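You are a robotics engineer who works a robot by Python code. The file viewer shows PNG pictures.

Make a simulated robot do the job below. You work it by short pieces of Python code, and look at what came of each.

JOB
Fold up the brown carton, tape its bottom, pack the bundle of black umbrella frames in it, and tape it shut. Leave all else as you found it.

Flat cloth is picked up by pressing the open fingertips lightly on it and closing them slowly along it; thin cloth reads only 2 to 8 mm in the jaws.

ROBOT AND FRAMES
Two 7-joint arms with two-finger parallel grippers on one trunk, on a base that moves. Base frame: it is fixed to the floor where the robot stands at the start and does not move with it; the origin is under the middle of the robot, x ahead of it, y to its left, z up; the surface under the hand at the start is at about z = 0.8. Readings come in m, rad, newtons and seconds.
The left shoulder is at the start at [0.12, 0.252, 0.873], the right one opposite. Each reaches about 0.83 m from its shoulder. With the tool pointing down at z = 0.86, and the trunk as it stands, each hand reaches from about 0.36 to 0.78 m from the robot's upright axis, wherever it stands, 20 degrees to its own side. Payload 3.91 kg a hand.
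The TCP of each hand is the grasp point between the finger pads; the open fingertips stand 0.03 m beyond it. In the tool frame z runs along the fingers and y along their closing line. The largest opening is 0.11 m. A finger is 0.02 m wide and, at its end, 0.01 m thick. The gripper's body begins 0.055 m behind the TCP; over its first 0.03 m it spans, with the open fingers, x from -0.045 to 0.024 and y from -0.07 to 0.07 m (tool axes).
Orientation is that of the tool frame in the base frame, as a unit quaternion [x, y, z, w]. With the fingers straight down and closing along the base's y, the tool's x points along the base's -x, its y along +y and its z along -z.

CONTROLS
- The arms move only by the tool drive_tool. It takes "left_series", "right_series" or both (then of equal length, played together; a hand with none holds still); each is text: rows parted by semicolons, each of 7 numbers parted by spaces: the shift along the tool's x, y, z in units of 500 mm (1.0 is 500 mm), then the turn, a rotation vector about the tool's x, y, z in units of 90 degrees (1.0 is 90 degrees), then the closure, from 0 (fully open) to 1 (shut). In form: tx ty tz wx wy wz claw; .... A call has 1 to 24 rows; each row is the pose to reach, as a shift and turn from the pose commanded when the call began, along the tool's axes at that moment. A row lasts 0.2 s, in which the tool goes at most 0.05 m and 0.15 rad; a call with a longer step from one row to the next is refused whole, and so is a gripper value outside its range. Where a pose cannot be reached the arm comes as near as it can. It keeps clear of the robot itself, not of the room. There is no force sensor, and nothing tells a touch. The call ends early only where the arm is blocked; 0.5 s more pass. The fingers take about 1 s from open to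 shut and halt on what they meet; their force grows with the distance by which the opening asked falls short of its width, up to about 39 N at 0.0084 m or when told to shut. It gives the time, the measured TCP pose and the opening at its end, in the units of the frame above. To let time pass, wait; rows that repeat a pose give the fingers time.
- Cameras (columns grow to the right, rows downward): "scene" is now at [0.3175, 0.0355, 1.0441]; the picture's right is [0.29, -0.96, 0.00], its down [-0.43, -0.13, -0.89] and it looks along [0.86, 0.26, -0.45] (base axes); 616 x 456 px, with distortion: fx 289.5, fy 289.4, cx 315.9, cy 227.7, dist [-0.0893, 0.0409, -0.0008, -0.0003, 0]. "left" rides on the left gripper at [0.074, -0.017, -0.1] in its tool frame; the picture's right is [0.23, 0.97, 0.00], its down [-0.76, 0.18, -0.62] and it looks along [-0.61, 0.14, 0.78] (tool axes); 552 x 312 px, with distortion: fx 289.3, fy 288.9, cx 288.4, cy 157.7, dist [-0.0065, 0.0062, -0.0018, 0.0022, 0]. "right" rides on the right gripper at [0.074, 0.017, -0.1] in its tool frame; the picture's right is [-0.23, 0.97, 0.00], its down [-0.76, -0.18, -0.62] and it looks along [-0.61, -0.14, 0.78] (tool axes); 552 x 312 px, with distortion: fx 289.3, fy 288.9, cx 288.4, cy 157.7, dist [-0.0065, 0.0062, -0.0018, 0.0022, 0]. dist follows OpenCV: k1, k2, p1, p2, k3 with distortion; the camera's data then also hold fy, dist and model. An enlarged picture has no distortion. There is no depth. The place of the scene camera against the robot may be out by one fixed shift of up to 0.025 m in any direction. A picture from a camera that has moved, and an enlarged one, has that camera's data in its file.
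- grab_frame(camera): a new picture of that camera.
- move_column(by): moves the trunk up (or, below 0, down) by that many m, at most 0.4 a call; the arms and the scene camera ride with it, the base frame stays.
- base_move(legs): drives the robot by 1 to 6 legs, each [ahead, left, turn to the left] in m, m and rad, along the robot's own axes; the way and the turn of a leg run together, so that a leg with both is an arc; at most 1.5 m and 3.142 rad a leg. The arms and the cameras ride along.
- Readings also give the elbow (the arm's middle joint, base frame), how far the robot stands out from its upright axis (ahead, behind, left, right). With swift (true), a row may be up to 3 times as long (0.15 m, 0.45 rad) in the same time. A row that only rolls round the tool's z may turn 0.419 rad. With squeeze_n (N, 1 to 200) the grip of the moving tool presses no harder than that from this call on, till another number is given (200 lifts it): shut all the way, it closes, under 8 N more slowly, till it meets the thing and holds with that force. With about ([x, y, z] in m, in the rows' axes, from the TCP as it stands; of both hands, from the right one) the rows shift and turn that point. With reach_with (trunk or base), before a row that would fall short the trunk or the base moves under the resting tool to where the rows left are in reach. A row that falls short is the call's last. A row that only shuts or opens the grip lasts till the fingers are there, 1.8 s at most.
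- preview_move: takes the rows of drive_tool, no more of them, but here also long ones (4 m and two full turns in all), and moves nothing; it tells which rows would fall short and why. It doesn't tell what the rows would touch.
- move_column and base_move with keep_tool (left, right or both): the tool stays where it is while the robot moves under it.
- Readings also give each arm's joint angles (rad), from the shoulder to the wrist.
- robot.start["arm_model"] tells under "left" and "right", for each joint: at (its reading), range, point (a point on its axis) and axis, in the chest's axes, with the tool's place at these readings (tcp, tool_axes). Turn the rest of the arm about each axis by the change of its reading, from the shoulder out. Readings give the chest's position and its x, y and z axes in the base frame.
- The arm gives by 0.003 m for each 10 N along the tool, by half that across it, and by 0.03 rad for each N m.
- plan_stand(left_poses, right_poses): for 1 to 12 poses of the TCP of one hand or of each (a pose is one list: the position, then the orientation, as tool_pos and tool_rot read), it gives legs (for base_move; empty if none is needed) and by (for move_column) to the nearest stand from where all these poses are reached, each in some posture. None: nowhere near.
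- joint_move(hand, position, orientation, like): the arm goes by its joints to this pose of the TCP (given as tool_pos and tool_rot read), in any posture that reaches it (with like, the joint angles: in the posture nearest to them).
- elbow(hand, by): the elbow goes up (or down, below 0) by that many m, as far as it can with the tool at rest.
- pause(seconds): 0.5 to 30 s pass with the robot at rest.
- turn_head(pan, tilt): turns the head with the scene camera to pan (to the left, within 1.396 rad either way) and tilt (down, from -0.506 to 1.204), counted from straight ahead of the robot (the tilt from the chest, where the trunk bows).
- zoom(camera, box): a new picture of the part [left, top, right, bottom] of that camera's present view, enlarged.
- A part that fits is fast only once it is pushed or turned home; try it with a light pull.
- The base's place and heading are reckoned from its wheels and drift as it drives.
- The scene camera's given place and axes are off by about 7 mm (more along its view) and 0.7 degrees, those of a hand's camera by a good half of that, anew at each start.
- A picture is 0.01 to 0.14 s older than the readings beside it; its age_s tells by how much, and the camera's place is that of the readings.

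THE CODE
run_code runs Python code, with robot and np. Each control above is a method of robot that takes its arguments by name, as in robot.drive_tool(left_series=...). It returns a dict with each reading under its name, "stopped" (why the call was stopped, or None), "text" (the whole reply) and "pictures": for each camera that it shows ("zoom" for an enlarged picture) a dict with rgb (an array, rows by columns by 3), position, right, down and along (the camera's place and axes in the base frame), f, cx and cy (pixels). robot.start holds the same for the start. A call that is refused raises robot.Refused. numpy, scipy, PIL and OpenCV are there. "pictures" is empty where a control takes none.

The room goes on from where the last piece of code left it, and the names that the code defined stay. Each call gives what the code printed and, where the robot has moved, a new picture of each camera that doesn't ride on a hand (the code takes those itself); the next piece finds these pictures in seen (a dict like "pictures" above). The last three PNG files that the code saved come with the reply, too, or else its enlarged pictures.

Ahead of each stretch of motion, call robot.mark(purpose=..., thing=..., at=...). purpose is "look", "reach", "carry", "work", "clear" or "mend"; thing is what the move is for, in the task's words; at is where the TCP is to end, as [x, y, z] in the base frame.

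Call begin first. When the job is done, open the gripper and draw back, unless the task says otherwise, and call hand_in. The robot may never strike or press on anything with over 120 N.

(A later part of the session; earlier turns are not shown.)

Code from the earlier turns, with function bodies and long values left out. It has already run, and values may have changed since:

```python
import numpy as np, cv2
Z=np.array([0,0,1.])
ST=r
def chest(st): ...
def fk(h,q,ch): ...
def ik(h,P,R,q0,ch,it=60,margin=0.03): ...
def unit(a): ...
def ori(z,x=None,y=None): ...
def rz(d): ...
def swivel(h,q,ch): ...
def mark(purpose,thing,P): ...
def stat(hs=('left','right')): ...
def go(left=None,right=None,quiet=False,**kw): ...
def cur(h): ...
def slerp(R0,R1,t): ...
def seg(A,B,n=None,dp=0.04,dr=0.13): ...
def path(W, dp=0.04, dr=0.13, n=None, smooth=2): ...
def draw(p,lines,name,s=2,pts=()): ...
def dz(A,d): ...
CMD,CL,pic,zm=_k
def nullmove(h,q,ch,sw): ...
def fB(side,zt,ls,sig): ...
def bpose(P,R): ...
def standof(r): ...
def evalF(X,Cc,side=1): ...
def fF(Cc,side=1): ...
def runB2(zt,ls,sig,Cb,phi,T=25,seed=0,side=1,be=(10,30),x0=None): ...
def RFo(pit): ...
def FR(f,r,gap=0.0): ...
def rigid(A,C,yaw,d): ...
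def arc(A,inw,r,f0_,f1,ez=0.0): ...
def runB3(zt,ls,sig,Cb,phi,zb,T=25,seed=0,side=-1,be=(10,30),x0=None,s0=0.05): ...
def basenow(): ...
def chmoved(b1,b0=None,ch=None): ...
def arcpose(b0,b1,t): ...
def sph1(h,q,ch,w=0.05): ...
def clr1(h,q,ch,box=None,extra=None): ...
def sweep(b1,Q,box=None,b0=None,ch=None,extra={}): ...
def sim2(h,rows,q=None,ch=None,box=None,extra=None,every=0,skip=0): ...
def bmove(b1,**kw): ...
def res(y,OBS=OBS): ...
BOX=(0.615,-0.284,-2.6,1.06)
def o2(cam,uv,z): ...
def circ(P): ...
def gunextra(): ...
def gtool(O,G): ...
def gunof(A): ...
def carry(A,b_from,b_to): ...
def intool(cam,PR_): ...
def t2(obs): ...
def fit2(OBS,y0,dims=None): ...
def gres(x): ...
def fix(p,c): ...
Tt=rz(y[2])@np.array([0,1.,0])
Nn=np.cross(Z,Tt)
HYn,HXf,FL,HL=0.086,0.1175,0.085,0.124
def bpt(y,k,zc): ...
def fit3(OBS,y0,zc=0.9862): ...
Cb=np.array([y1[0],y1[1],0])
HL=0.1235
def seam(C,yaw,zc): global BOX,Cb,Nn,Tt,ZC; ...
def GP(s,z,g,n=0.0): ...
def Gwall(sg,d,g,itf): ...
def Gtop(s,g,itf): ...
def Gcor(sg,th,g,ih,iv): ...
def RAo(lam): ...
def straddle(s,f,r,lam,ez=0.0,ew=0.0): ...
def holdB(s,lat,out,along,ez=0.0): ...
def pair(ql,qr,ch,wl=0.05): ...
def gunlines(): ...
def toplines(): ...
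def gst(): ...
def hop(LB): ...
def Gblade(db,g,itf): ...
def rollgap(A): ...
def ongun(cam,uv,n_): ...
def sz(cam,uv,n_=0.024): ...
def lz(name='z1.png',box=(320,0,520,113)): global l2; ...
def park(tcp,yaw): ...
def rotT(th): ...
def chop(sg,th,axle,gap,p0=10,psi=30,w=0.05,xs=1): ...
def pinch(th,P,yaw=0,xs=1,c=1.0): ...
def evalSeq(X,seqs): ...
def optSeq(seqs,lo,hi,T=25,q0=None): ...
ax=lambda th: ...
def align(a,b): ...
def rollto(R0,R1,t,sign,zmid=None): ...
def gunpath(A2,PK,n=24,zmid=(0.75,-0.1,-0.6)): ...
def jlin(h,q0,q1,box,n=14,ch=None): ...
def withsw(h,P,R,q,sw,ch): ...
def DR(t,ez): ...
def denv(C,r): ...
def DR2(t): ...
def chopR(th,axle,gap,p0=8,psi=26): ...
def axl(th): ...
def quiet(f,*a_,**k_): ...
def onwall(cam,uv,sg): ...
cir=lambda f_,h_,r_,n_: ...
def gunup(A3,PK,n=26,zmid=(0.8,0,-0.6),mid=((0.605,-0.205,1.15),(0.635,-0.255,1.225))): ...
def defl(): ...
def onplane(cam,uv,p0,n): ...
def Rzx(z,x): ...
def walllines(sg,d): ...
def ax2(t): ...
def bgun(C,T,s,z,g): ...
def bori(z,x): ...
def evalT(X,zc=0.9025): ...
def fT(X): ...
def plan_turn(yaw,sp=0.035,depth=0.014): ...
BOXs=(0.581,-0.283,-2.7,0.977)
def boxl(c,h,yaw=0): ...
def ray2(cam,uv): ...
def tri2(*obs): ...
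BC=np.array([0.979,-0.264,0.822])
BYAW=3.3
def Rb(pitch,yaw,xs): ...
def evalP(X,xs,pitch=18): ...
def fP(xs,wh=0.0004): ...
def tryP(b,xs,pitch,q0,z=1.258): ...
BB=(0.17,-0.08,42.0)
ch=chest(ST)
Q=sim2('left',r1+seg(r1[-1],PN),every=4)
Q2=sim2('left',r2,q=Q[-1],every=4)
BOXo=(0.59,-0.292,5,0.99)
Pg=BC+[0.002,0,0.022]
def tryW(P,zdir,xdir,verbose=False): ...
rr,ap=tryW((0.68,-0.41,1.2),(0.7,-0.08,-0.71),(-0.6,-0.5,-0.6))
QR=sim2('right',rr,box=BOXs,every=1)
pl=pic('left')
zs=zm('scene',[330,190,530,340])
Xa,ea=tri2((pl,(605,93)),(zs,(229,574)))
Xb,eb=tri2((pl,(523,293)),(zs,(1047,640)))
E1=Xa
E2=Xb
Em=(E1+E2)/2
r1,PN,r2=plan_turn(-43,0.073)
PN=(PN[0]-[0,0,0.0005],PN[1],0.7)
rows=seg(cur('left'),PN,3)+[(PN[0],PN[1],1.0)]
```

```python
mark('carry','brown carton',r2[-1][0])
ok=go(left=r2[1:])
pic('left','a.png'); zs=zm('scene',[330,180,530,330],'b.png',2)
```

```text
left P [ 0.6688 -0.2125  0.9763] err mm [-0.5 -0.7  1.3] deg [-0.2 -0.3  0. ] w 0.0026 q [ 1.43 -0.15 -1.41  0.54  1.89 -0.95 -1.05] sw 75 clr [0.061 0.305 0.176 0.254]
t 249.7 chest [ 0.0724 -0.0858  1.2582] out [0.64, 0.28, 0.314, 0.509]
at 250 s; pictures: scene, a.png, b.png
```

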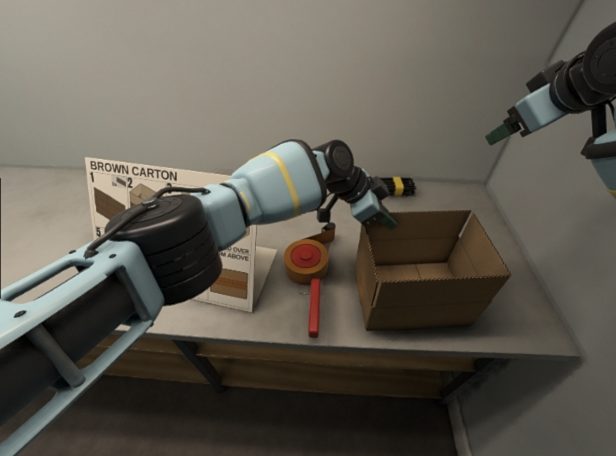

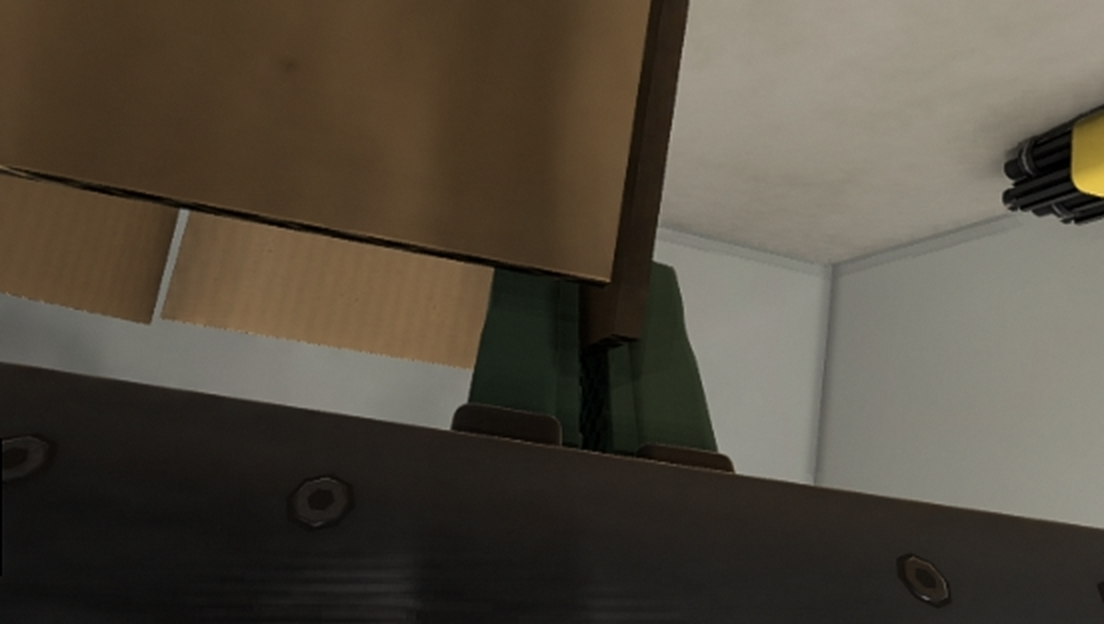

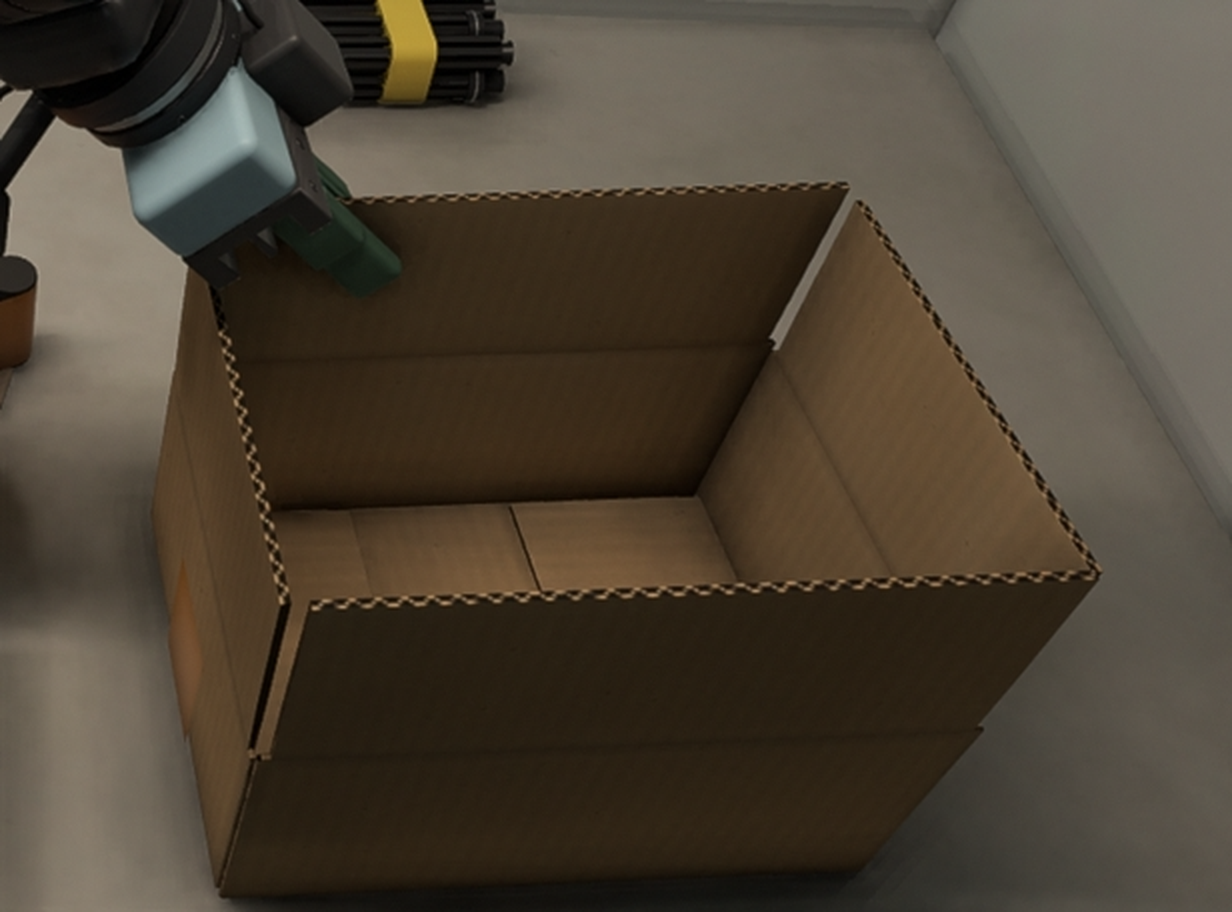

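```python
zsU=zs=zm('scene',[330,180,530,330])
y0=[0.59,-0.292,5,0,0,0]
OBS=[(zs,'Nt+',(311,606)),(zs,'Nt-',(1096,574)),(zs,'Ft-',(849,185)),(zs,'Nc+',(252,757)),(zs,'Nc-',(984,729)),(zs,'Fc-',(775,341))]
for zc in (0.9025,0.9045): y=fit3(OBS,y0,zc)
L0=cur('left'); Lo=(L0[0],L0[1],0.72)
LWB=(np.array([0.575,-0.07,1.18]),ori(unit(np.array([0.35,-0.62,-0.7])),y=L0[1][:,1]),1.0)
rl=[Lo]+path([Lo,(L0[0]-0.05*L0[1][:,2]+0.012*Z,L0[1],0.72),(np.array([0.635,-0.15,1.1]),slerp(L0[1],LWB[1],0.4),0.85),LWB])
QL=sim2('left',rl,every=1)
sweep(BB,{'left':QL[-1],'right':np.array(ST['right_joint angles'])},BOXo)
```

```text
[ 0.5896 -0.2925  5.3619 -1.7849  1.0403 -0.0002] rms 1.2
[ 0.5882 -0.2913  5.3961 -1.2778  1.1024 -0.0001] rms 0.9
0 [ 1.43 -0.15 -1.41  0.54  1.89 -0.96 -1.05] sw 75 [0.068 0.312 0.146 9.    0.234 0.256] e 0.0000
1 [ 1.47 -0.01 -1.43  0.77  1.87 -0.96 -0.91] sw 78 [0.063 0.315 0.178 9.    0.253 0.394] e 0.0000
2 [ 1.53  0.11 -1.46  0.99  1.84 -0.93 -0.77] sw 80 [0.077 0.325 0.212 9.    0.266 0.513] e 0.0000
3 [ 1.59  0.22 -1.49  1.2   1.78 -0.89 -0.59] sw 84 [0.083 0.343 0.246 9.    0.275 0.617] e 0.0001
4 [ 1.66  0.32 -1.52  1.39  1.71 -0.85 -0.43] sw 87 [0.094 0.364 0.276 9.    0.283 0.719] e 0.0001
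5 [ 1.72  0.42 -1.54  1.56  1.64 -0.84 -0.29] sw 89 [0.114 0.387 0.303 9.    0.27  0.818] e 0.0000
6 [ 1.78  0.51 -1.55  1.71  1.57 -0.84 -0.16] sw 90 [0.139 0.41  0.327 9.    0.256 0.804] e 0.0000
7 [ 1.84  0.6  -1.55  1.84  1.51 -0.85 -0.05] sw 91 [0.163 0.433 0.352 9.    0.24  0.671] e 0.0000
left n 8 [card wall table box self joint] [0.063 0.312 0.146 9.    0.234 0.256] err 0.0001 end q [ 1.84  0.6  -1.55  1.84  1.51 -0.85 -0.05] sw 91
left sweep [card wall table box self joint] [0.103 0.431 0.352 0.183 0.24  0.671] end [0.52  0.262 1.18 ]
right sweep [card wall table box self joint] [0.157 0.037 0.262 0.074 0.333 0.316] end [0.825 0.08  1.2  ]
at 250 s; pictures: 601_zoom.png
```

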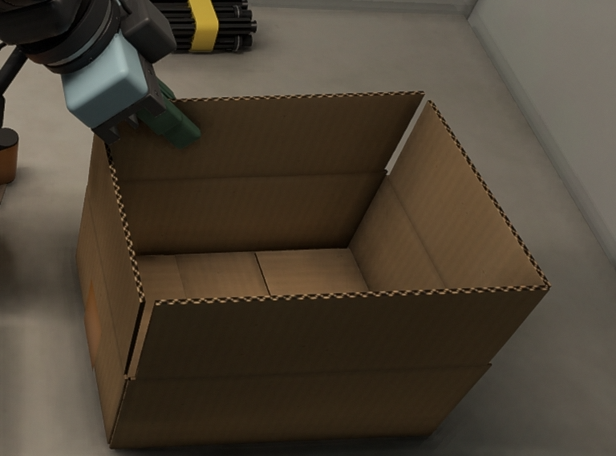

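```python
CT=np.array([0.589,-0.292]); YT=5.4
mark('clear','brown carton',LWB[0])
ok=go(left=rl)
if ok:
    ps=pic('scene','a.png')
    mark('reach','bundle of black umbrella frames',Pg)
    bmove(BB); stat()
    pr=pic('right'); draw(pr,boxl(BC,np.array([0.031,0.109,0.021]),BYAW),'b.png')
```

```text
left P [ 0.5751 -0.0711  1.1813] err mm [ 0.1 -1.1  1.3] deg [-0.1 -0.2 -0.1] w 0.0002 q [ 1.85  0.6  -1.56  1.84  1.52 -0.85 -0.06] sw 91 clr [0.166 0.425 0.374 0.672]
t 252.2 chest [ 0.0739 -0.0858  1.2579] out [0.641, 0.28, 0.477, 0.509]
stopped None base [ 0.168 -0.075 41.462]
left P [0.5244 0.2634 1.1807] err mm [0. 0. 0.] deg [0. 0. 0.] w 0.0002 q [ 1.85  0.6  -1.56  1.84  1.52 -0.85 -0.06] sw 91 clr [0.237 0.518 0.376 0.672]
right P [0.8288 0.079  1.1991] err mm [0. 0. 0.] deg [0. 0. 0.] w 0.0884 q [ 1.18  0.6  -0.47  1.71  0.58 -1.69 -0.08] sw 41 clr [0.152 0.197 0.256 0.316]
t 254.9 chest [ 0.159  -0.0827  1.2578] out [0.641, 0.28, 0.477, 0.509]
at 255 s; pictures: scene, a.png, b.png
```

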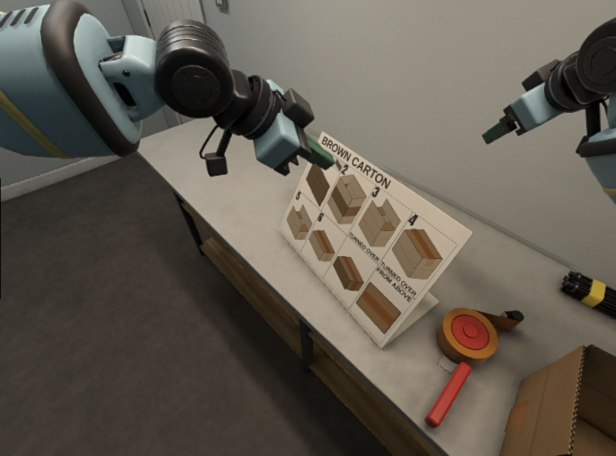

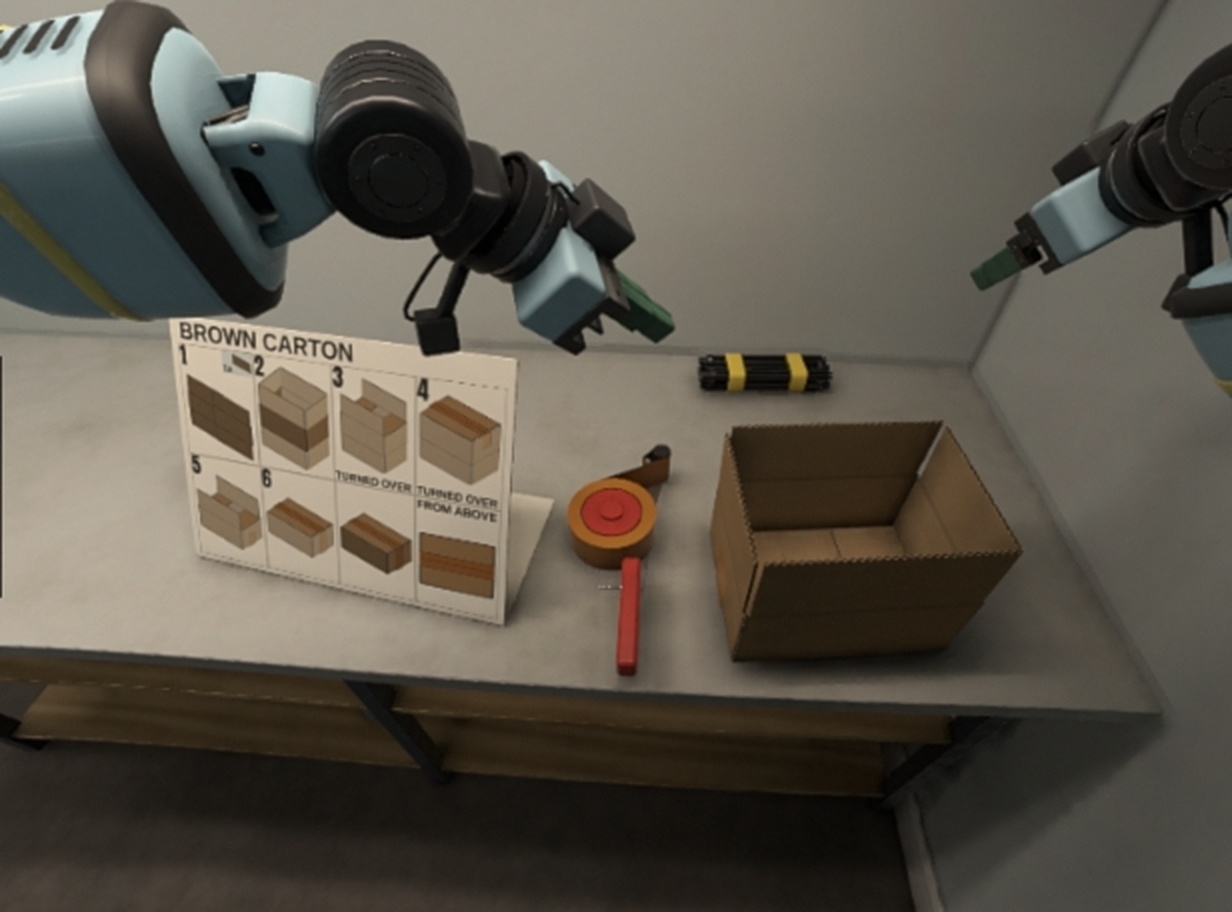

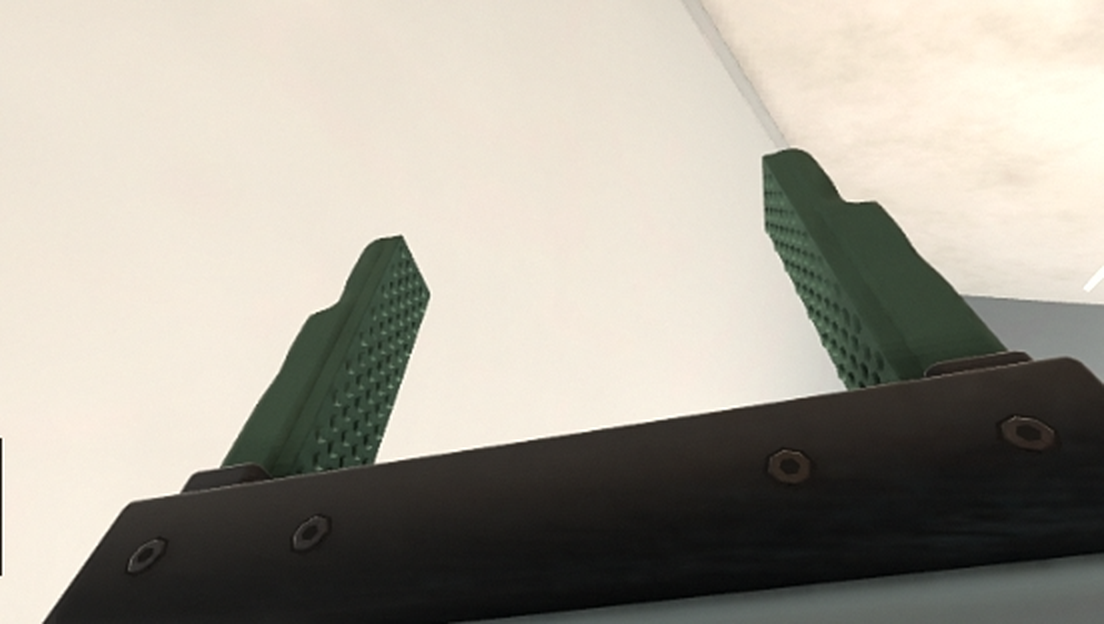

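```python
ch=chest(ST); BOXo=(CT[0],CT[1],YT,0.99); q0=np.array(ST['right_joint angles'])
def grasp(pitch,w=0.084):
    R=Rb(pitch,BYAW,-1); a=np.radians(pitch); zt=0.8045+0.03*np.cos(a)+(w/2+0.01)*np.sin(a)
    return (np.array([BC[0]-(zt-0.826)*np.tan(a),BC[1],zt]),R,1-w/0.11)
for pitch in (12,14):
    G=grasp(pitch); pre=(G[0]-0.11*G[1][:,2],G[1],G[2]); print(G[0])
    ap=path([cur('right'),(pre[0]+[-0.02,0.05,0.12],G[1],G[2]),pre])+seg(pre,G)
    Q=sim2('right',ap,box=BOXo,every=2)
    qe=nullmove('right',q0,ch,58); qe=qe[0] if isinstance(qe,tuple) else qe
    print('elbow up by',np.round(fk('right',np.array(qe),ch)[2][3][2]-fk('right',q0,ch)[2][3][2],3)); Q=sim2('right',ap,q=np.array(qe),box=BOXo)
```

```text
[ 0.975  -0.264   0.8447]
0 [ 1.15  0.67 -0.44  1.7   0.67 -1.7  -0.16] sw 42 [0.157 0.183 0.261 0.073 0.344 0.303] e 0.0000
2 [ 1.09  0.81 -0.39  1.65  0.81 -1.73 -0.35] sw 45 [0.173 0.153 0.265 0.077 0.364 0.281] e 0.0000
4 [ 1.04  0.92 -0.37  1.56  0.91 -1.74 -0.56] sw 49 [0.211 0.121 0.273 0.085 0.382 0.268] e 0.0000
6 [ 1.    1.01 -0.38  1.43  0.97 -1.73 -0.78] sw 53 [0.258 0.091 0.261 0.093 0.397 0.276] e 0.0000
8 [ 0.95  1.06 -0.41  1.27  0.98 -1.68 -0.98] sw 57 [0.307 0.065 0.217 0.095 0.409 0.331] e 0.0000
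10 [ 0.86  1.06 -0.42  1.13  0.98 -1.53 -1.11] sw 61 [0.328 0.049 0.154 0.082 0.413 0.477] e 0.0000
12 [ 0.84  0.98 -0.44  0.92  0.94 -1.36 -1.22] sw 62 [0.324 0.036 0.083 0.062 0.41  0.646] e 0.0001
14 [ 0.99  0.8  -0.49  0.48  0.88 -1.15 -1.42] sw 56 [0.29  0.021 0.011 0.047 0.403 0.443] e 0.0001
right n 15 [card wall table box self joint] [0.157 0.021 0.011 0.047 0.344 0.268] err 0.0001 end q [ 0.99  0.8  -0.49  0.48  0.88 -1.15 -1.42] sw 56
elbow up by 0.047
right n 15 [card wall table box self joint] [0.157 0.021 0.011 0.057 0.354 0.436] err 0.0001 end q [ 1.06  0.86 -0.85  0.48  1.18 -1.08 -1.38] sw 74
[ 0.974  -0.264   0.8462]
0 [ 1.15  0.67 -0.44  1.71  0.66 -1.7  -0.16] sw 42 [0.157 0.184 0.261 0.073 0.344 0.303] e 0.0000
2 [ 1.08  0.81 -0.39  1.67  0.8  -1.72 -0.34] sw 45 [0.172 0.156 0.264 0.076 0.364 0.283] e 0.0000
4 [ 1.02  0.93 -0.37  1.59  0.91 -1.73 -0.54] sw 49 [0.208 0.126 0.272 0.084 0.381 0.276] e 0.0000
6 [ 0.97  1.03 -0.37  1.47  0.96 -1.71 -0.75] sw 54 [0.255 0.097 0.261 0.092 0.396 0.293] e 0.0000
8 [ 0.91  1.09 -0.39  1.34  0.98 -1.65 -0.95] sw 59 [0.303 0.073 0.218 0.094 0.408 0.356] e 0.0000
10 [ 0.8   1.09 -0.39  1.21  0.98 -1.5  -1.06] sw 63 [0.33  0.057 0.154 0.082 0.411 0.507] e 0.0000
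12 [ 0.78  1.01 -0.42  1.    0.95 -1.34 -1.17] sw 63 [0.326 0.042 0.084 0.06  0.408 0.671] e 0.0000
14 [ 0.91  0.84 -0.47  0.6   0.89 -1.14 -1.36] sw 58 [0.303 0.025 0.013 0.039 0.402 0.567] e 0.0000
right n 15 [card wall table box self joint] [0.157 0.025 0.013 0.039 0.344 0.276] err 0.0001 end q [ 0.91  0.84 -0.47  0.6   0.89 -1.14 -1.36] sw 58
elbow up by 0.047
right n 15 [card wall table box self joint] [0.157 0.025 0.013 0.054 0.353 0.453] err 0.0001 end q [ 1.    0.91 -0.86  0.6   1.17 -1.06 -1.3 ] sw 77
at 255 s; pictures: none, as the robot has not moved
```

```python
G=grasp(12); pre=(G[0]-0.11*G[1][:,2],G[1],G[2])
ap=path([cur('right'),(pre[0]+[-0.02,0.05,0.12],G[1],G[2]),pre])
mark('reach','bundle of black umbrella frames',G[0])
ok=go(right=ap)
pr=pic('right'); BL_=boxl(BC,np.array([0.031,0.109,0.021]),BYAW)+[[(1.05,-0.45,0.801),(1.05,0,0.801)]]
draw(pr,BL_,'a.png')
zs=zm('scene',[500,220,616,340]); draw(zs,BL_,'b.png')
```

```text
right P [ 0.9519 -0.2664  0.9524] err mm [-0.3 -1.1  0.1] deg [-0.2  0.1 -0. ] w 0.0841 q [ 0.82  1.04 -0.41  1.05  0.97 -1.44 -1.16] sw 62 clr [0.33  0.037 0.188 0.562]
t 257.8 chest [ 0.1589 -0.0831  1.2578] out [0.525, 0.28, 0.477, 0.718]
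at 258 s; pictures: scene, a.png, b.png
```

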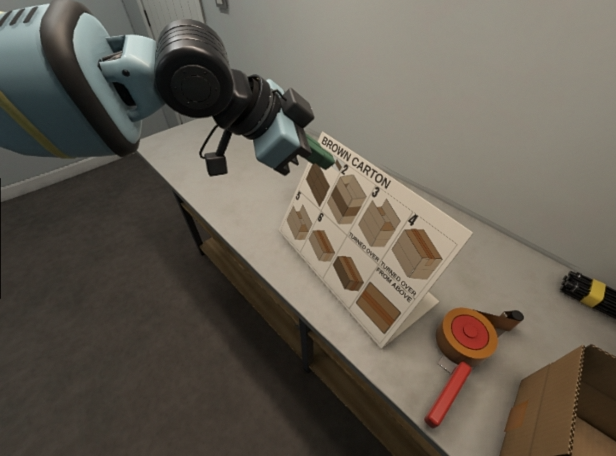

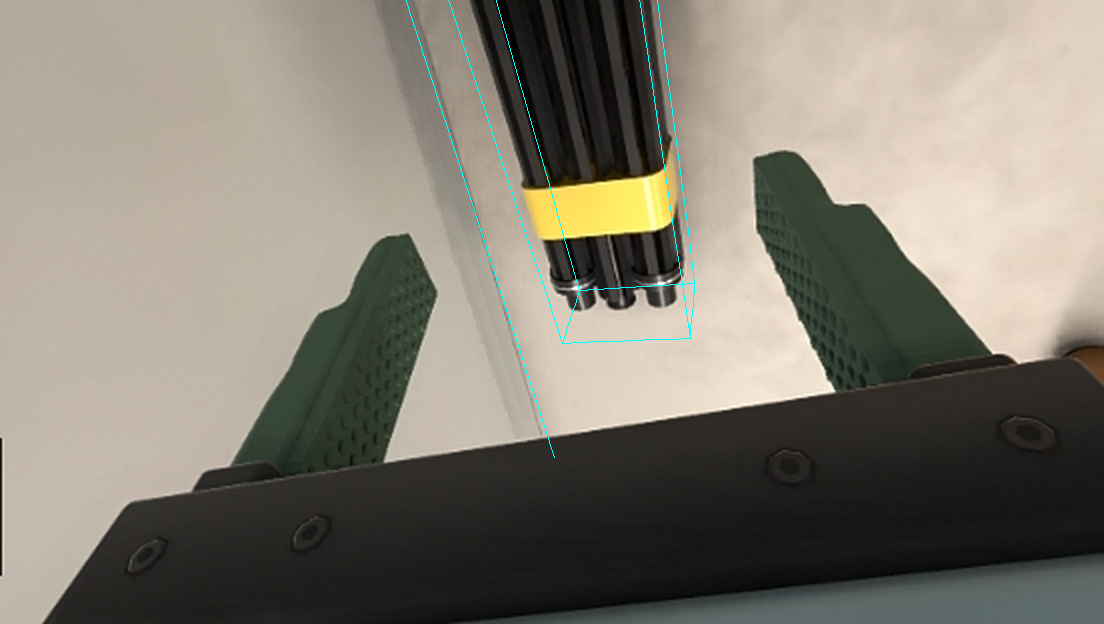

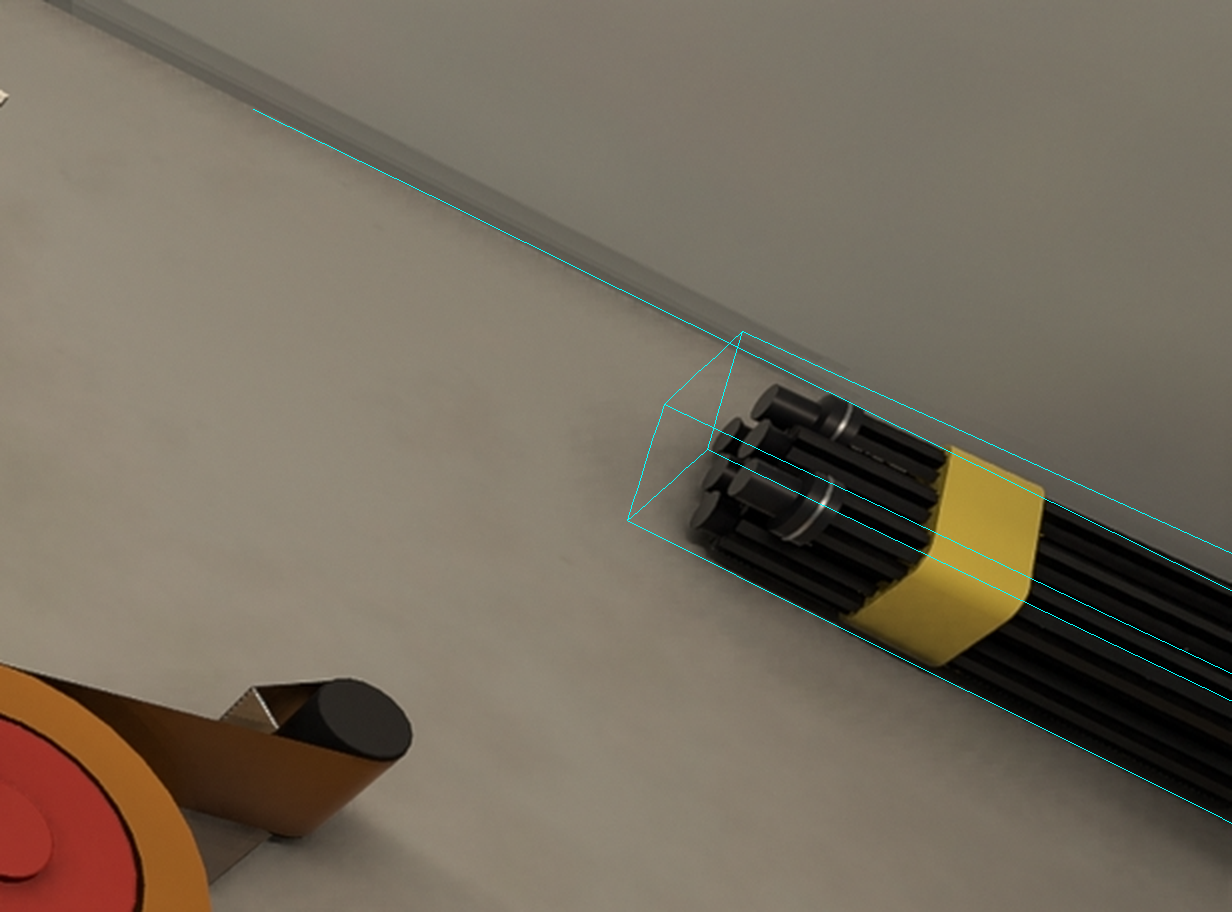

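```python
zr=zm('right',[220,0,400,170]); draw(zr,[],'a.png')
for a,b in (((951,447),(541,238)),((1043,486),(524,188)),((767,402),(583,303)),((743,486),(661,298))):
    X,e=tri2((zs,a),(pr,b)); print(np.round(X,4),'%.4f'%e)
for uv in ((541,238),(524,188),(660,229),(647,177)): print(np.round(o2(pr,uv,0.839),4))
print('wall',np.round(o2(pr,(408,20),0.801),4),np.round(o2(pr,(540,425),0.801),4))
```

```text
[ 1.0014 -0.2131  0.8406] 0.0007
[ 1.0036 -0.2368  0.8406] 0.0003
[ 0.9921 -0.1695  0.8313] 0.0007
[ 0.9536 -0.1719  0.829 ] 0.0022
[ 1.0026 -0.2115  0.839 ]
[ 1.0045 -0.2357  0.839 ]
[ 0.951  -0.2135  0.839 ]
[ 0.954  -0.2369  0.839 ]
wall [ 1.052  -0.2959  0.801 ] [ 1.0527 -0.0359  0.801 ]
at 258 s; pictures: a.png
```

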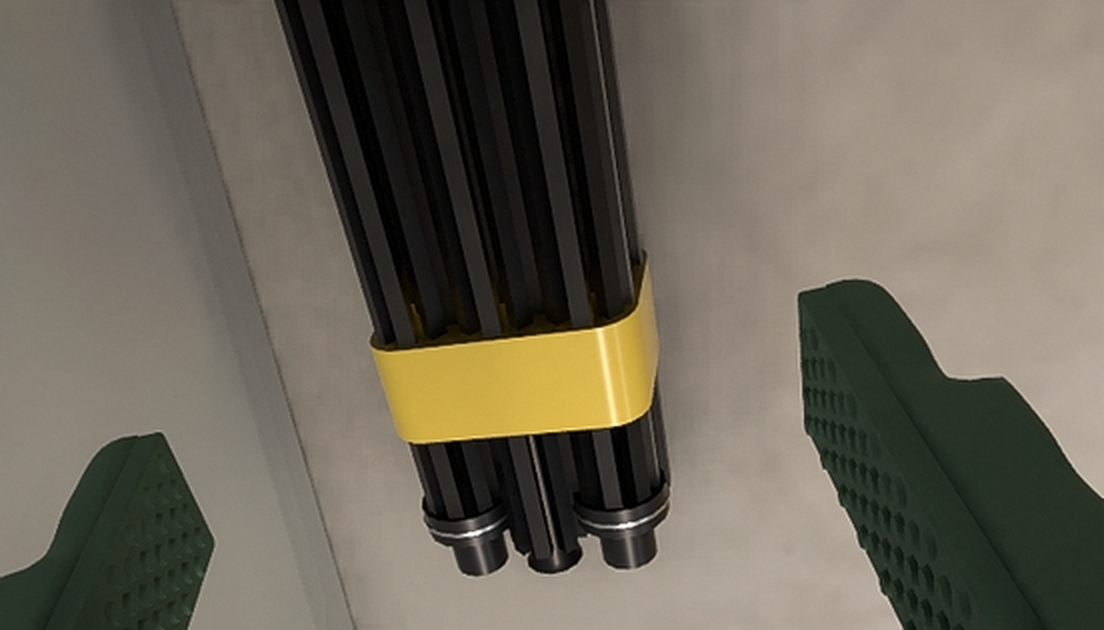

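```python
BC=np.array([0.9785,-0.2755,0.821]); G=grasp(12); G=(G[0]+[0,0.001,0],G[1],G[2]); print(G[0])
rows=path([cur('right'),(G[0]-0.06*G[1][:,2],G[1],G[2]),G],dp=0.03)
Q=sim2('right',rows,box=BOXo)
mark('reach','bundle of black umbrella frames',G[0])
ok=go(right=rows+[(G[0],G[1],1.0)],squeeze_n=35)
pr=pic('right','a.png')
zs=zm('scene',[500,220,616,340],'b.png',2)
```

```text
[ 0.9745 -0.2745  0.8447]
right n 4 [card wall table box self joint] [0.296 0.021 0.011 0.046 0.405 0.447] err 0.0001 end q [ 0.97  0.82 -0.47  0.48  0.89 -1.15 -1.44] sw 56
right P [ 0.974  -0.2775  0.8463] err mm [-0.6 -3.   1.6] deg [-0.1  0.1  0.1] w 0.0645 q [ 0.97  0.82 -0.46  0.48  0.89 -1.15 -1.44] sw 56 clr [0.291 0.014 0.081 0.45 ]
t 260.7 chest [ 0.1588 -0.0829  1.2578] out [0.525, 0.28, 0.477, 0.741]
at 261 s; pictures: scene, a.png, b.png
```

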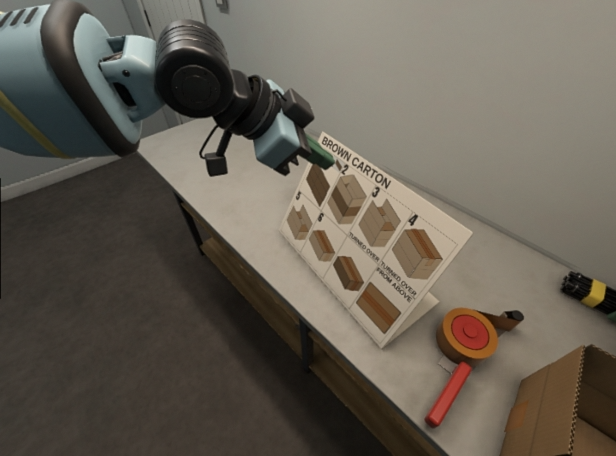

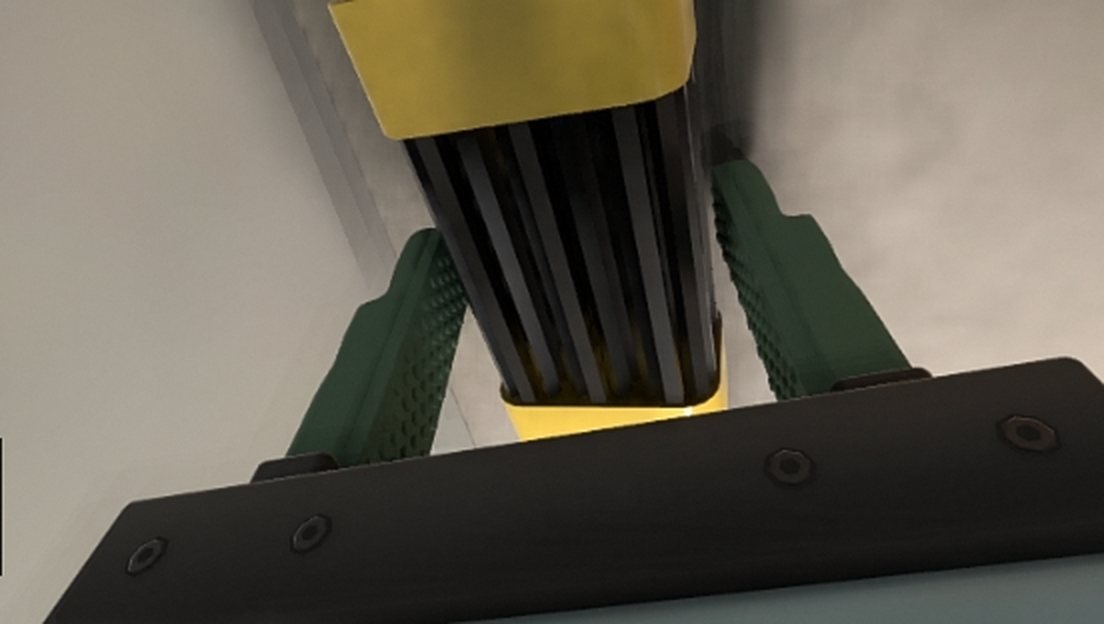

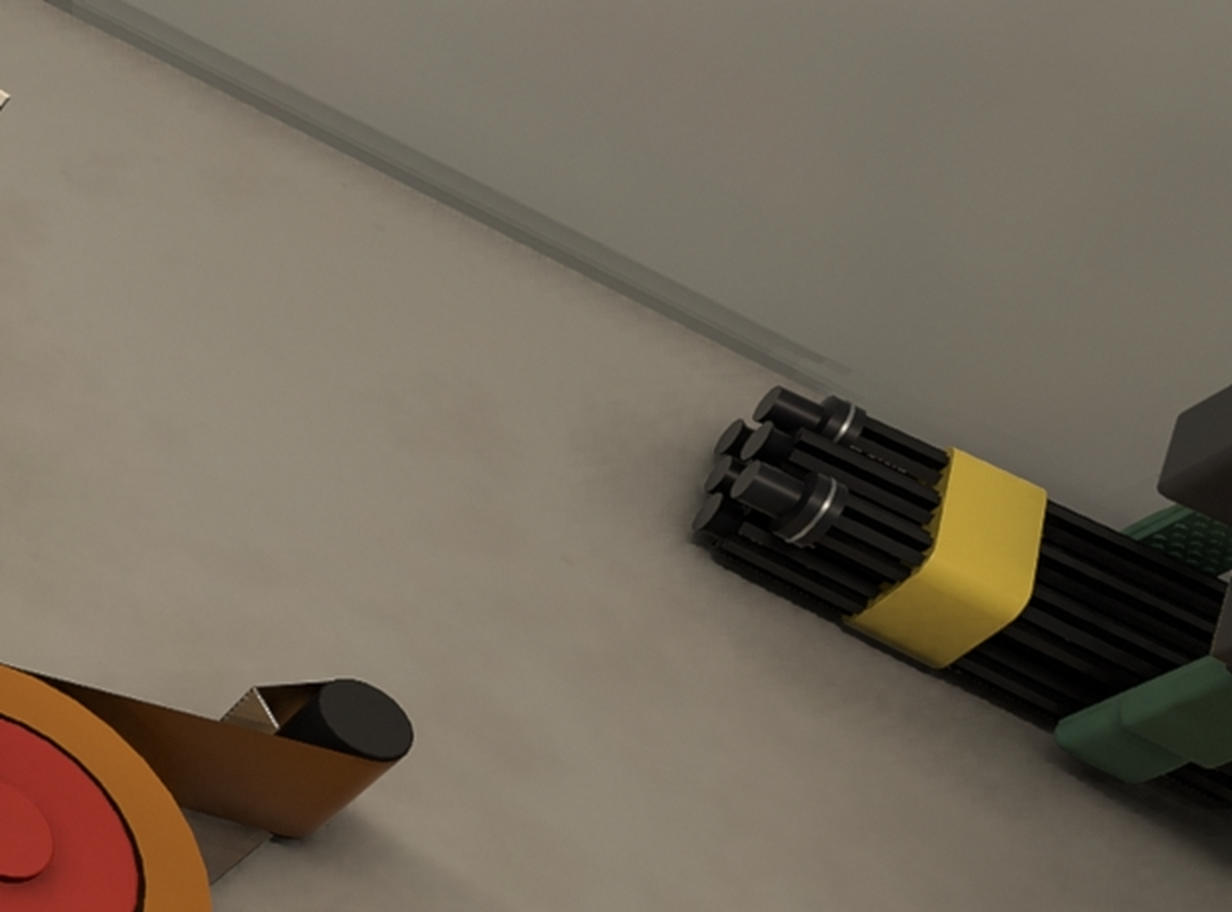

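```python
src='''
def RL(az,el):
    a,e=np.radians([az,el]); return ori(-np.cos(e)*(np.sin(a)*Nn+np.cos(a)*Tt)-np.sin(e)*Z,x=-Z)
def RV(rho,lean=0.0):
    a=np.radians(rho); return ori(unit(-np.sin(a)*Nn-np.cos(a)*Z+np.tan(np.radians(lean))*Tt),x=Nn)
def flap(k,along=0.0):
    if k=='L': return Cb+Tt*(HL-0.0015)+Nn*along+Z*(ZC-0.003),-Tt
    if k=='R': return Cb-Tt*(HL-0.0015)+Nn*along+Z*(ZC-0.003),Tt
    if k=='N': return Cb+Nn*HYn+Tt*along+Z*ZC,-Nn
    if k=='F': return Cb-Nn*HYn+Tt*along+Z*ZC,Nn
def touch(k,along,f,r,R,w=0.0,gap=0.0,side=0):
    H,inw=flap(k,along); a=np.radians(f); d=np.sin(a)*inw+np.cos(a)*Z; o=-np.cos(a)*inw+np.sin(a)*Z
    ys=[y for sg in ((1,-1) if side==0 else (side,)) for y in (sg*w/2,sg*(w/2+0.009))]
    K=np.array([R@np.array([x,y,0.03]) for x in (-0.009,0.009) for y in ys]); pr_=K@o; wt=np.exp(-(pr_-pr_.min())/0.001); c=(K*wt[:,None]).sum(0)/wt.sum()
    e=np.cross(inw,Z); tipc=R@np.array([0,0,0.03])
    P=H+d*(r-c@d)+o*(0.0015+gap-pr_.min())-e*(tipc@e)
    return (P,R,1-w/0.11)
def plan_all():
    D={}
    Rv=Rb(0,BOX[2],-1); Pc=Cb+Z*0.846
    D['place']=[(Pc+0.21*Z,Rv,1.0)]+seg((Pc+0.21*Z,Rv,1.0),(Pc,Rv,1.0))
    sd=1 if RV(0)[:,1]@Tt<0 else -1
    D['Rshort']=[touch('R',-0.035,f,0.068,RV(4),0.11,0,sd) for f in (0,15,30,45,60,75,90)]
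    D['up']=path([(Pc,Rv,0.2),(Pc+0.16*Z,Rv,0.2),(Pc+0.2*Z-0.04*Tt,slerp(Rv,RV(4),0.5),0.0),dz(touch('R',-0.035,0,0.068,RV(4),0.11,0.008,sd),0.035),touch('R',-0.035,0,0.068,RV(4),0.11,0.004,sd)])
    D['Rfar']=[touch('F',0,f,0.07,RV(np.interp(f,[0,90],[17,8])),0.11) for f in (0,15,30,45,60,75,90)]
    D['tofar']=path([D['Rshort'][-1],dz(D['Rshort'][-1],0.1),dz(touch('F',0,0,0.07,RV(17),0.11,0.015),0.035),D['Rfar'][0]])
    D['Lshort']=[touch('L',0.005,f,np.interp(f,[0,90],[0.074,0.058]),RL(0,42)) for f in (0,15,30,45,60,75,90)]
    D['Lnear']=[touch('N',0.04,f,np.interp(f,[0,30,90],[0.075,0.062,0.048]),RL(58,np.interp(f,[0,90],[25,30]))) for f in (0,15,30,45,60,75,90)]
    D['tonear']=path([D['Lshort'][-1],(D['Lshort'][-1][0]+0.085*Z+0.05*Tt,RL(10,40),1.0),(Cb+Tt*0.125+Nn*0.125+Z*(ZC+0.115),RL(40,30),1.0),touch('N',0.04,0,0.08,RL(58,25),gap=0.018),D['Lnear'][0]])
    return D
'''
open('lib15.py','w').write(src); exec(src)
seam(CT,YT,0.9035); D=plan_all(); G0_=cur('right'); b0=basenow(); ch=chest(ST)
def test(b,up,qL=None,say=True):
    chb=chmoved(b); Q=sim2('right',path([G0_,(G0_[0]+[-0.02,0,0.12],G0_[1],1.0),up]),box=BOXo)
    sweep(b,{'right':Q[-1],'left':np.array(ST['left_joint angles'])},BOXo)
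    A=carry(up,b0,b); q=Q[-1]; print('swivel',round(swivel('right',q,chb)))
    for k,rows in (('to',path([A,D['place'][0]])),('place',D['place']),('up',D['up']),('Rshort',D['Rshort']),('tofar',D['tofar']),('Rfar',D['Rfar'])):
        print(k.ljust(7),end=''); q=sim2('right',rows,q=q,ch=chb)[-1]
    ql=np.array(ST['left_joint angles']); A=carry(cur('left'),b0,b)
    for k,rows in (('to',path([A,D['Lshort'][0]])),('Lshort',D['Lshort']),('tonear',D['tonear']),('Lnear',D['Lnear'])):
        print(k.ljust(7),end=''); ql=sim2('left',rows,q=ql,ch=chb)[-1]
    return q,ql
BT2=(0.06,0.05,-21.0)
tgt=carry(D['place'][0],BT2,b0); print(tgt[0],np.round(tgt[1],2))
up=(np.array([0.84,-0.05,1.14]),rz(25)@Rb(25,BYAW,-1),1.0)
test(BT2,up)
```

```text
[0.7161 0.2357 1.056 ] [[ 0.93 -0.38  0.  ]
 [-0.38 -0.93  0.  ]
 [ 0.    0.   -1.  ]]
right n 11 [card wall table box self joint] [0.177 0.027 0.049 0.053 0.369 0.196] err 0.0001 end q [ 1.09  0.91 -0.48  1.71  0.93 -1.81 -0.97] sw 52
right sweep [card wall table box self joint] [0.177 0.036 0.278 0.09  0.369 0.196] end [ 0.393 -0.534  1.14 ]
left sweep [card wall table box self joint] [0.108 0.437 0.353 0.171 0.239 0.672] end [ 0.524 -0.11   1.181]
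swivel 52
to     right n 9 [card wall table box self joint] [0.309 0.056 0.222 9.    0.28  0.116] err 0.0001 end q [ 1.49  0.07 -0.9   0.71  0.92 -1.79 -1.54] sw 51
place  right n 7 [card wall table box self joint] [0.298 0.238 0.014 9.    0.249 0.05 ] err 0.0191 end q [ 1.35 -0.16 -0.99  0.09  0.89 -1.25 -1.79] sw -127
up     right n 16 [card wall table box self joint] [0.302 0.203 0.052 9.    0.25  0.03 ] err 0.0398 end q [ 1.59 -0.07 -0.95  0.08  0.93 -1.42 -0.33] sw -126
Rshort right n 7 [card wall table box self joint] [0.27  0.207 0.099 9.    0.249 0.043] err 0.0242 end q [ 1.48 -0.17 -1.06  0.11  1.01 -1.32 -0.2 ] sw -122
tofar  right n 7 [card wall table box self joint] [0.189 0.278 0.121 9.    0.216 0.074] err 0.0787 end q [ 1.58 -0.16 -1.16  0.11  1.18 -1.19 -0.21] sw -115
Rfar   right n 7 [card wall table box self joint] [0.267 0.267 0.1   9.    0.248 0.03 ] err 0.0168 end q [ 1.5  -0.16 -1.24  0.06  1.22 -1.26 -0.24] sw -112
to     left n 6 [card wall table box self joint] [0.072 0.413 0.161 9.    0.257 0.702] err 0.0000 end q [ 1.49  0.47 -1.65  1.5   1.45 -0.54 -0.1 ] sw 90
Lshort left n 7 [card wall table box self joint] [0.066 0.391 0.101 9.    0.273 0.609] err 0.0000 end q [ 1.37  0.21 -1.63  1.12  1.55 -0.5  -0.31] sw 86
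tonear left n 10 [card wall table box self joint] [0.075 0.339 0.133 9.    0.14  0.304] err 0.0001 end q [ 1.14 -0.1  -1.55  1.46 -0.14 -1.47  1.51] sw 64
Lnear  left n 7 [card wall table box self joint] [0.169 0.339 0.099 9.    0.149 0.304] err 0.0000 end q [ 1.13 -0.07 -1.53  1.24 -0.06 -1.23  1.5 ] sw 66
at 261 s; pictures: none, as the robot has not moved
```

```python
def seqm(h,segs,q,chb):
    out=[]
    for k,rows in segs:
        w=np.full(6,9.); em=0
        for P,R,c in rows:
            q,e=ik(h,np.array(P),R,q,chb); w=np.minimum(w,clr1(h,q,chb)); em=max(em,e)
        out.append((k,w,em,q))
    return out
def summ(out): 
    W=np.min([o[1] for o in out],0); return 'card %.3f wall %.3f self %.3f j %.2f err %.3f [%s]'%(W[0],W[1],W[4],W[5],max(o[2] for o in out),' '.join('%.2f'%o[1][5] for o in out))
qup=quiet(sim2,'right',path([G0_,(G0_[0]+[-0.02,0,0.12],G0_[1],1.0),up]))[-1]
for b in ((0.16,-0.05,0),(0.16,0.0,0),(0.16,0.0,-8),(0.16,0.04,0),(0.13,0.0,0),(0.16,-0.05,10),(0.16,0.0,10)):
    chb=chmoved(b); A=carry(up,b0,b)
    o=seqm('right',(('to',path([A,D['place'][0]])),('place',D['place']),('up',D['up']),('Rshort',D['Rshort']),('tofar',D['tofar']),('Rfar',D['Rfar'])),qup,chb)
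    A=carry(cur('left'),b0,b)
    ol=seqm('left',(('to',path([A,D['Lshort'][0]])),('Lshort',D['Lshort']),('tonear',D['tonear']),('Lnear',D['Lnear'])),np.array(ST['left_joint angles']),chb)
    print(b,'\n  R',summ(o),'\n  L',summ(ol))
```

```text
(0.16, -0.05, 0) 
  R card 0.193 wall 0.006 self 0.292 j 0.03 err 0.000 [0.03 0.03 0.06 0.13 0.13 0.23] 
  L card 0.059 wall 0.339 self 0.024 j 0.25 err 0.000 [0.65 0.53 0.25 0.25]
(0.16, 0.0, 0) 
  R card 0.193 wall 0.053 self 0.306 j 0.03 err 0.000 [0.03 0.03 0.06 0.14 0.12 0.24] 
  L card 0.059 wall 0.339 self 0.035 j 0.10 err 0.000 [0.62 0.38 0.10 0.10]
(0.16, 0.0, -8) 
  R card 0.193 wall 0.033 self 0.283 j 0.03 err 0.000 [0.03 0.03 0.05 0.12 0.16 0.23] 
  L card 0.046 wall 0.339 self 0.042 j 0.19 err 0.000 [0.65 0.54 0.19 0.19]
(0.16, 0.04, 0) 
  R card 0.193 wall 0.086 self 0.316 j 0.03 err 0.000 [0.03 0.03 0.07 0.14 0.11 0.26] 
  L card 0.058 wall 0.348 self 0.031 j 0.03 err 0.036 [0.50 0.25 0.03 0.03]
(0.13, 0.0, 0) 
  R card 0.193 wall 0.056 self 0.307 j 0.03 err 0.000 [0.03 0.03 0.06 0.13 0.15 0.24] 
  L card 0.071 wall 0.339 self 0.056 j 0.12 err 0.000 [0.60 0.34 0.12 0.12]
(0.16, -0.05, 10) 
  R card 0.193 wall 0.011 self 0.304 j 0.03 err 0.000 [0.03 0.03 0.07 0.15 0.07 0.24] 
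  L card 0.062 wall 0.339 self 0.015 j 0.16 err 0.000 [0.56 0.33 0.16 0.16]
(0.16, 0.0, 10) 
  R card 0.193 wall 0.040 self 0.322 j 0.03 err 0.000 [0.03 0.03 0.07 0.16 0.05 0.25] 
  L card 0.048 wall 0.339 self 0.007 j 0.03 err 0.001 [0.42 0.17 0.03 0.03]
at 261 s; pictures: none, as the robot has not moved
```

```python
BC2=(0.135,-0.005,-5.0)
A=cur('right'); mark('carry','bundle of black umbrella frames',D['place'][-1][0])
ok=go(right=[(A[0]+[-0.001,0,0.008],A[1],1.0),(A[0]+[-0.005,0,0.03],A[1],1.0)])
pr=pic('right','a.png')
zs=zm('scene',[500,220,616,340],'b.png',2)
```

```text
right P [ 0.9692 -0.2758  0.8738] err mm [-0.4 -1.3 -0.9] deg [-0.2  0.2 -0. ] w 0.0645 q [ 0.88  0.9  -0.44  0.71  0.91 -1.26 -1.34] sw 59 clr [0.313 0.019 0.111 0.674]
t 261.6 chest [ 0.159  -0.0832  1.2578] out [0.525, 0.28, 0.477, 0.738]
at 262 s; pictures: scene, a.png, b.png
```

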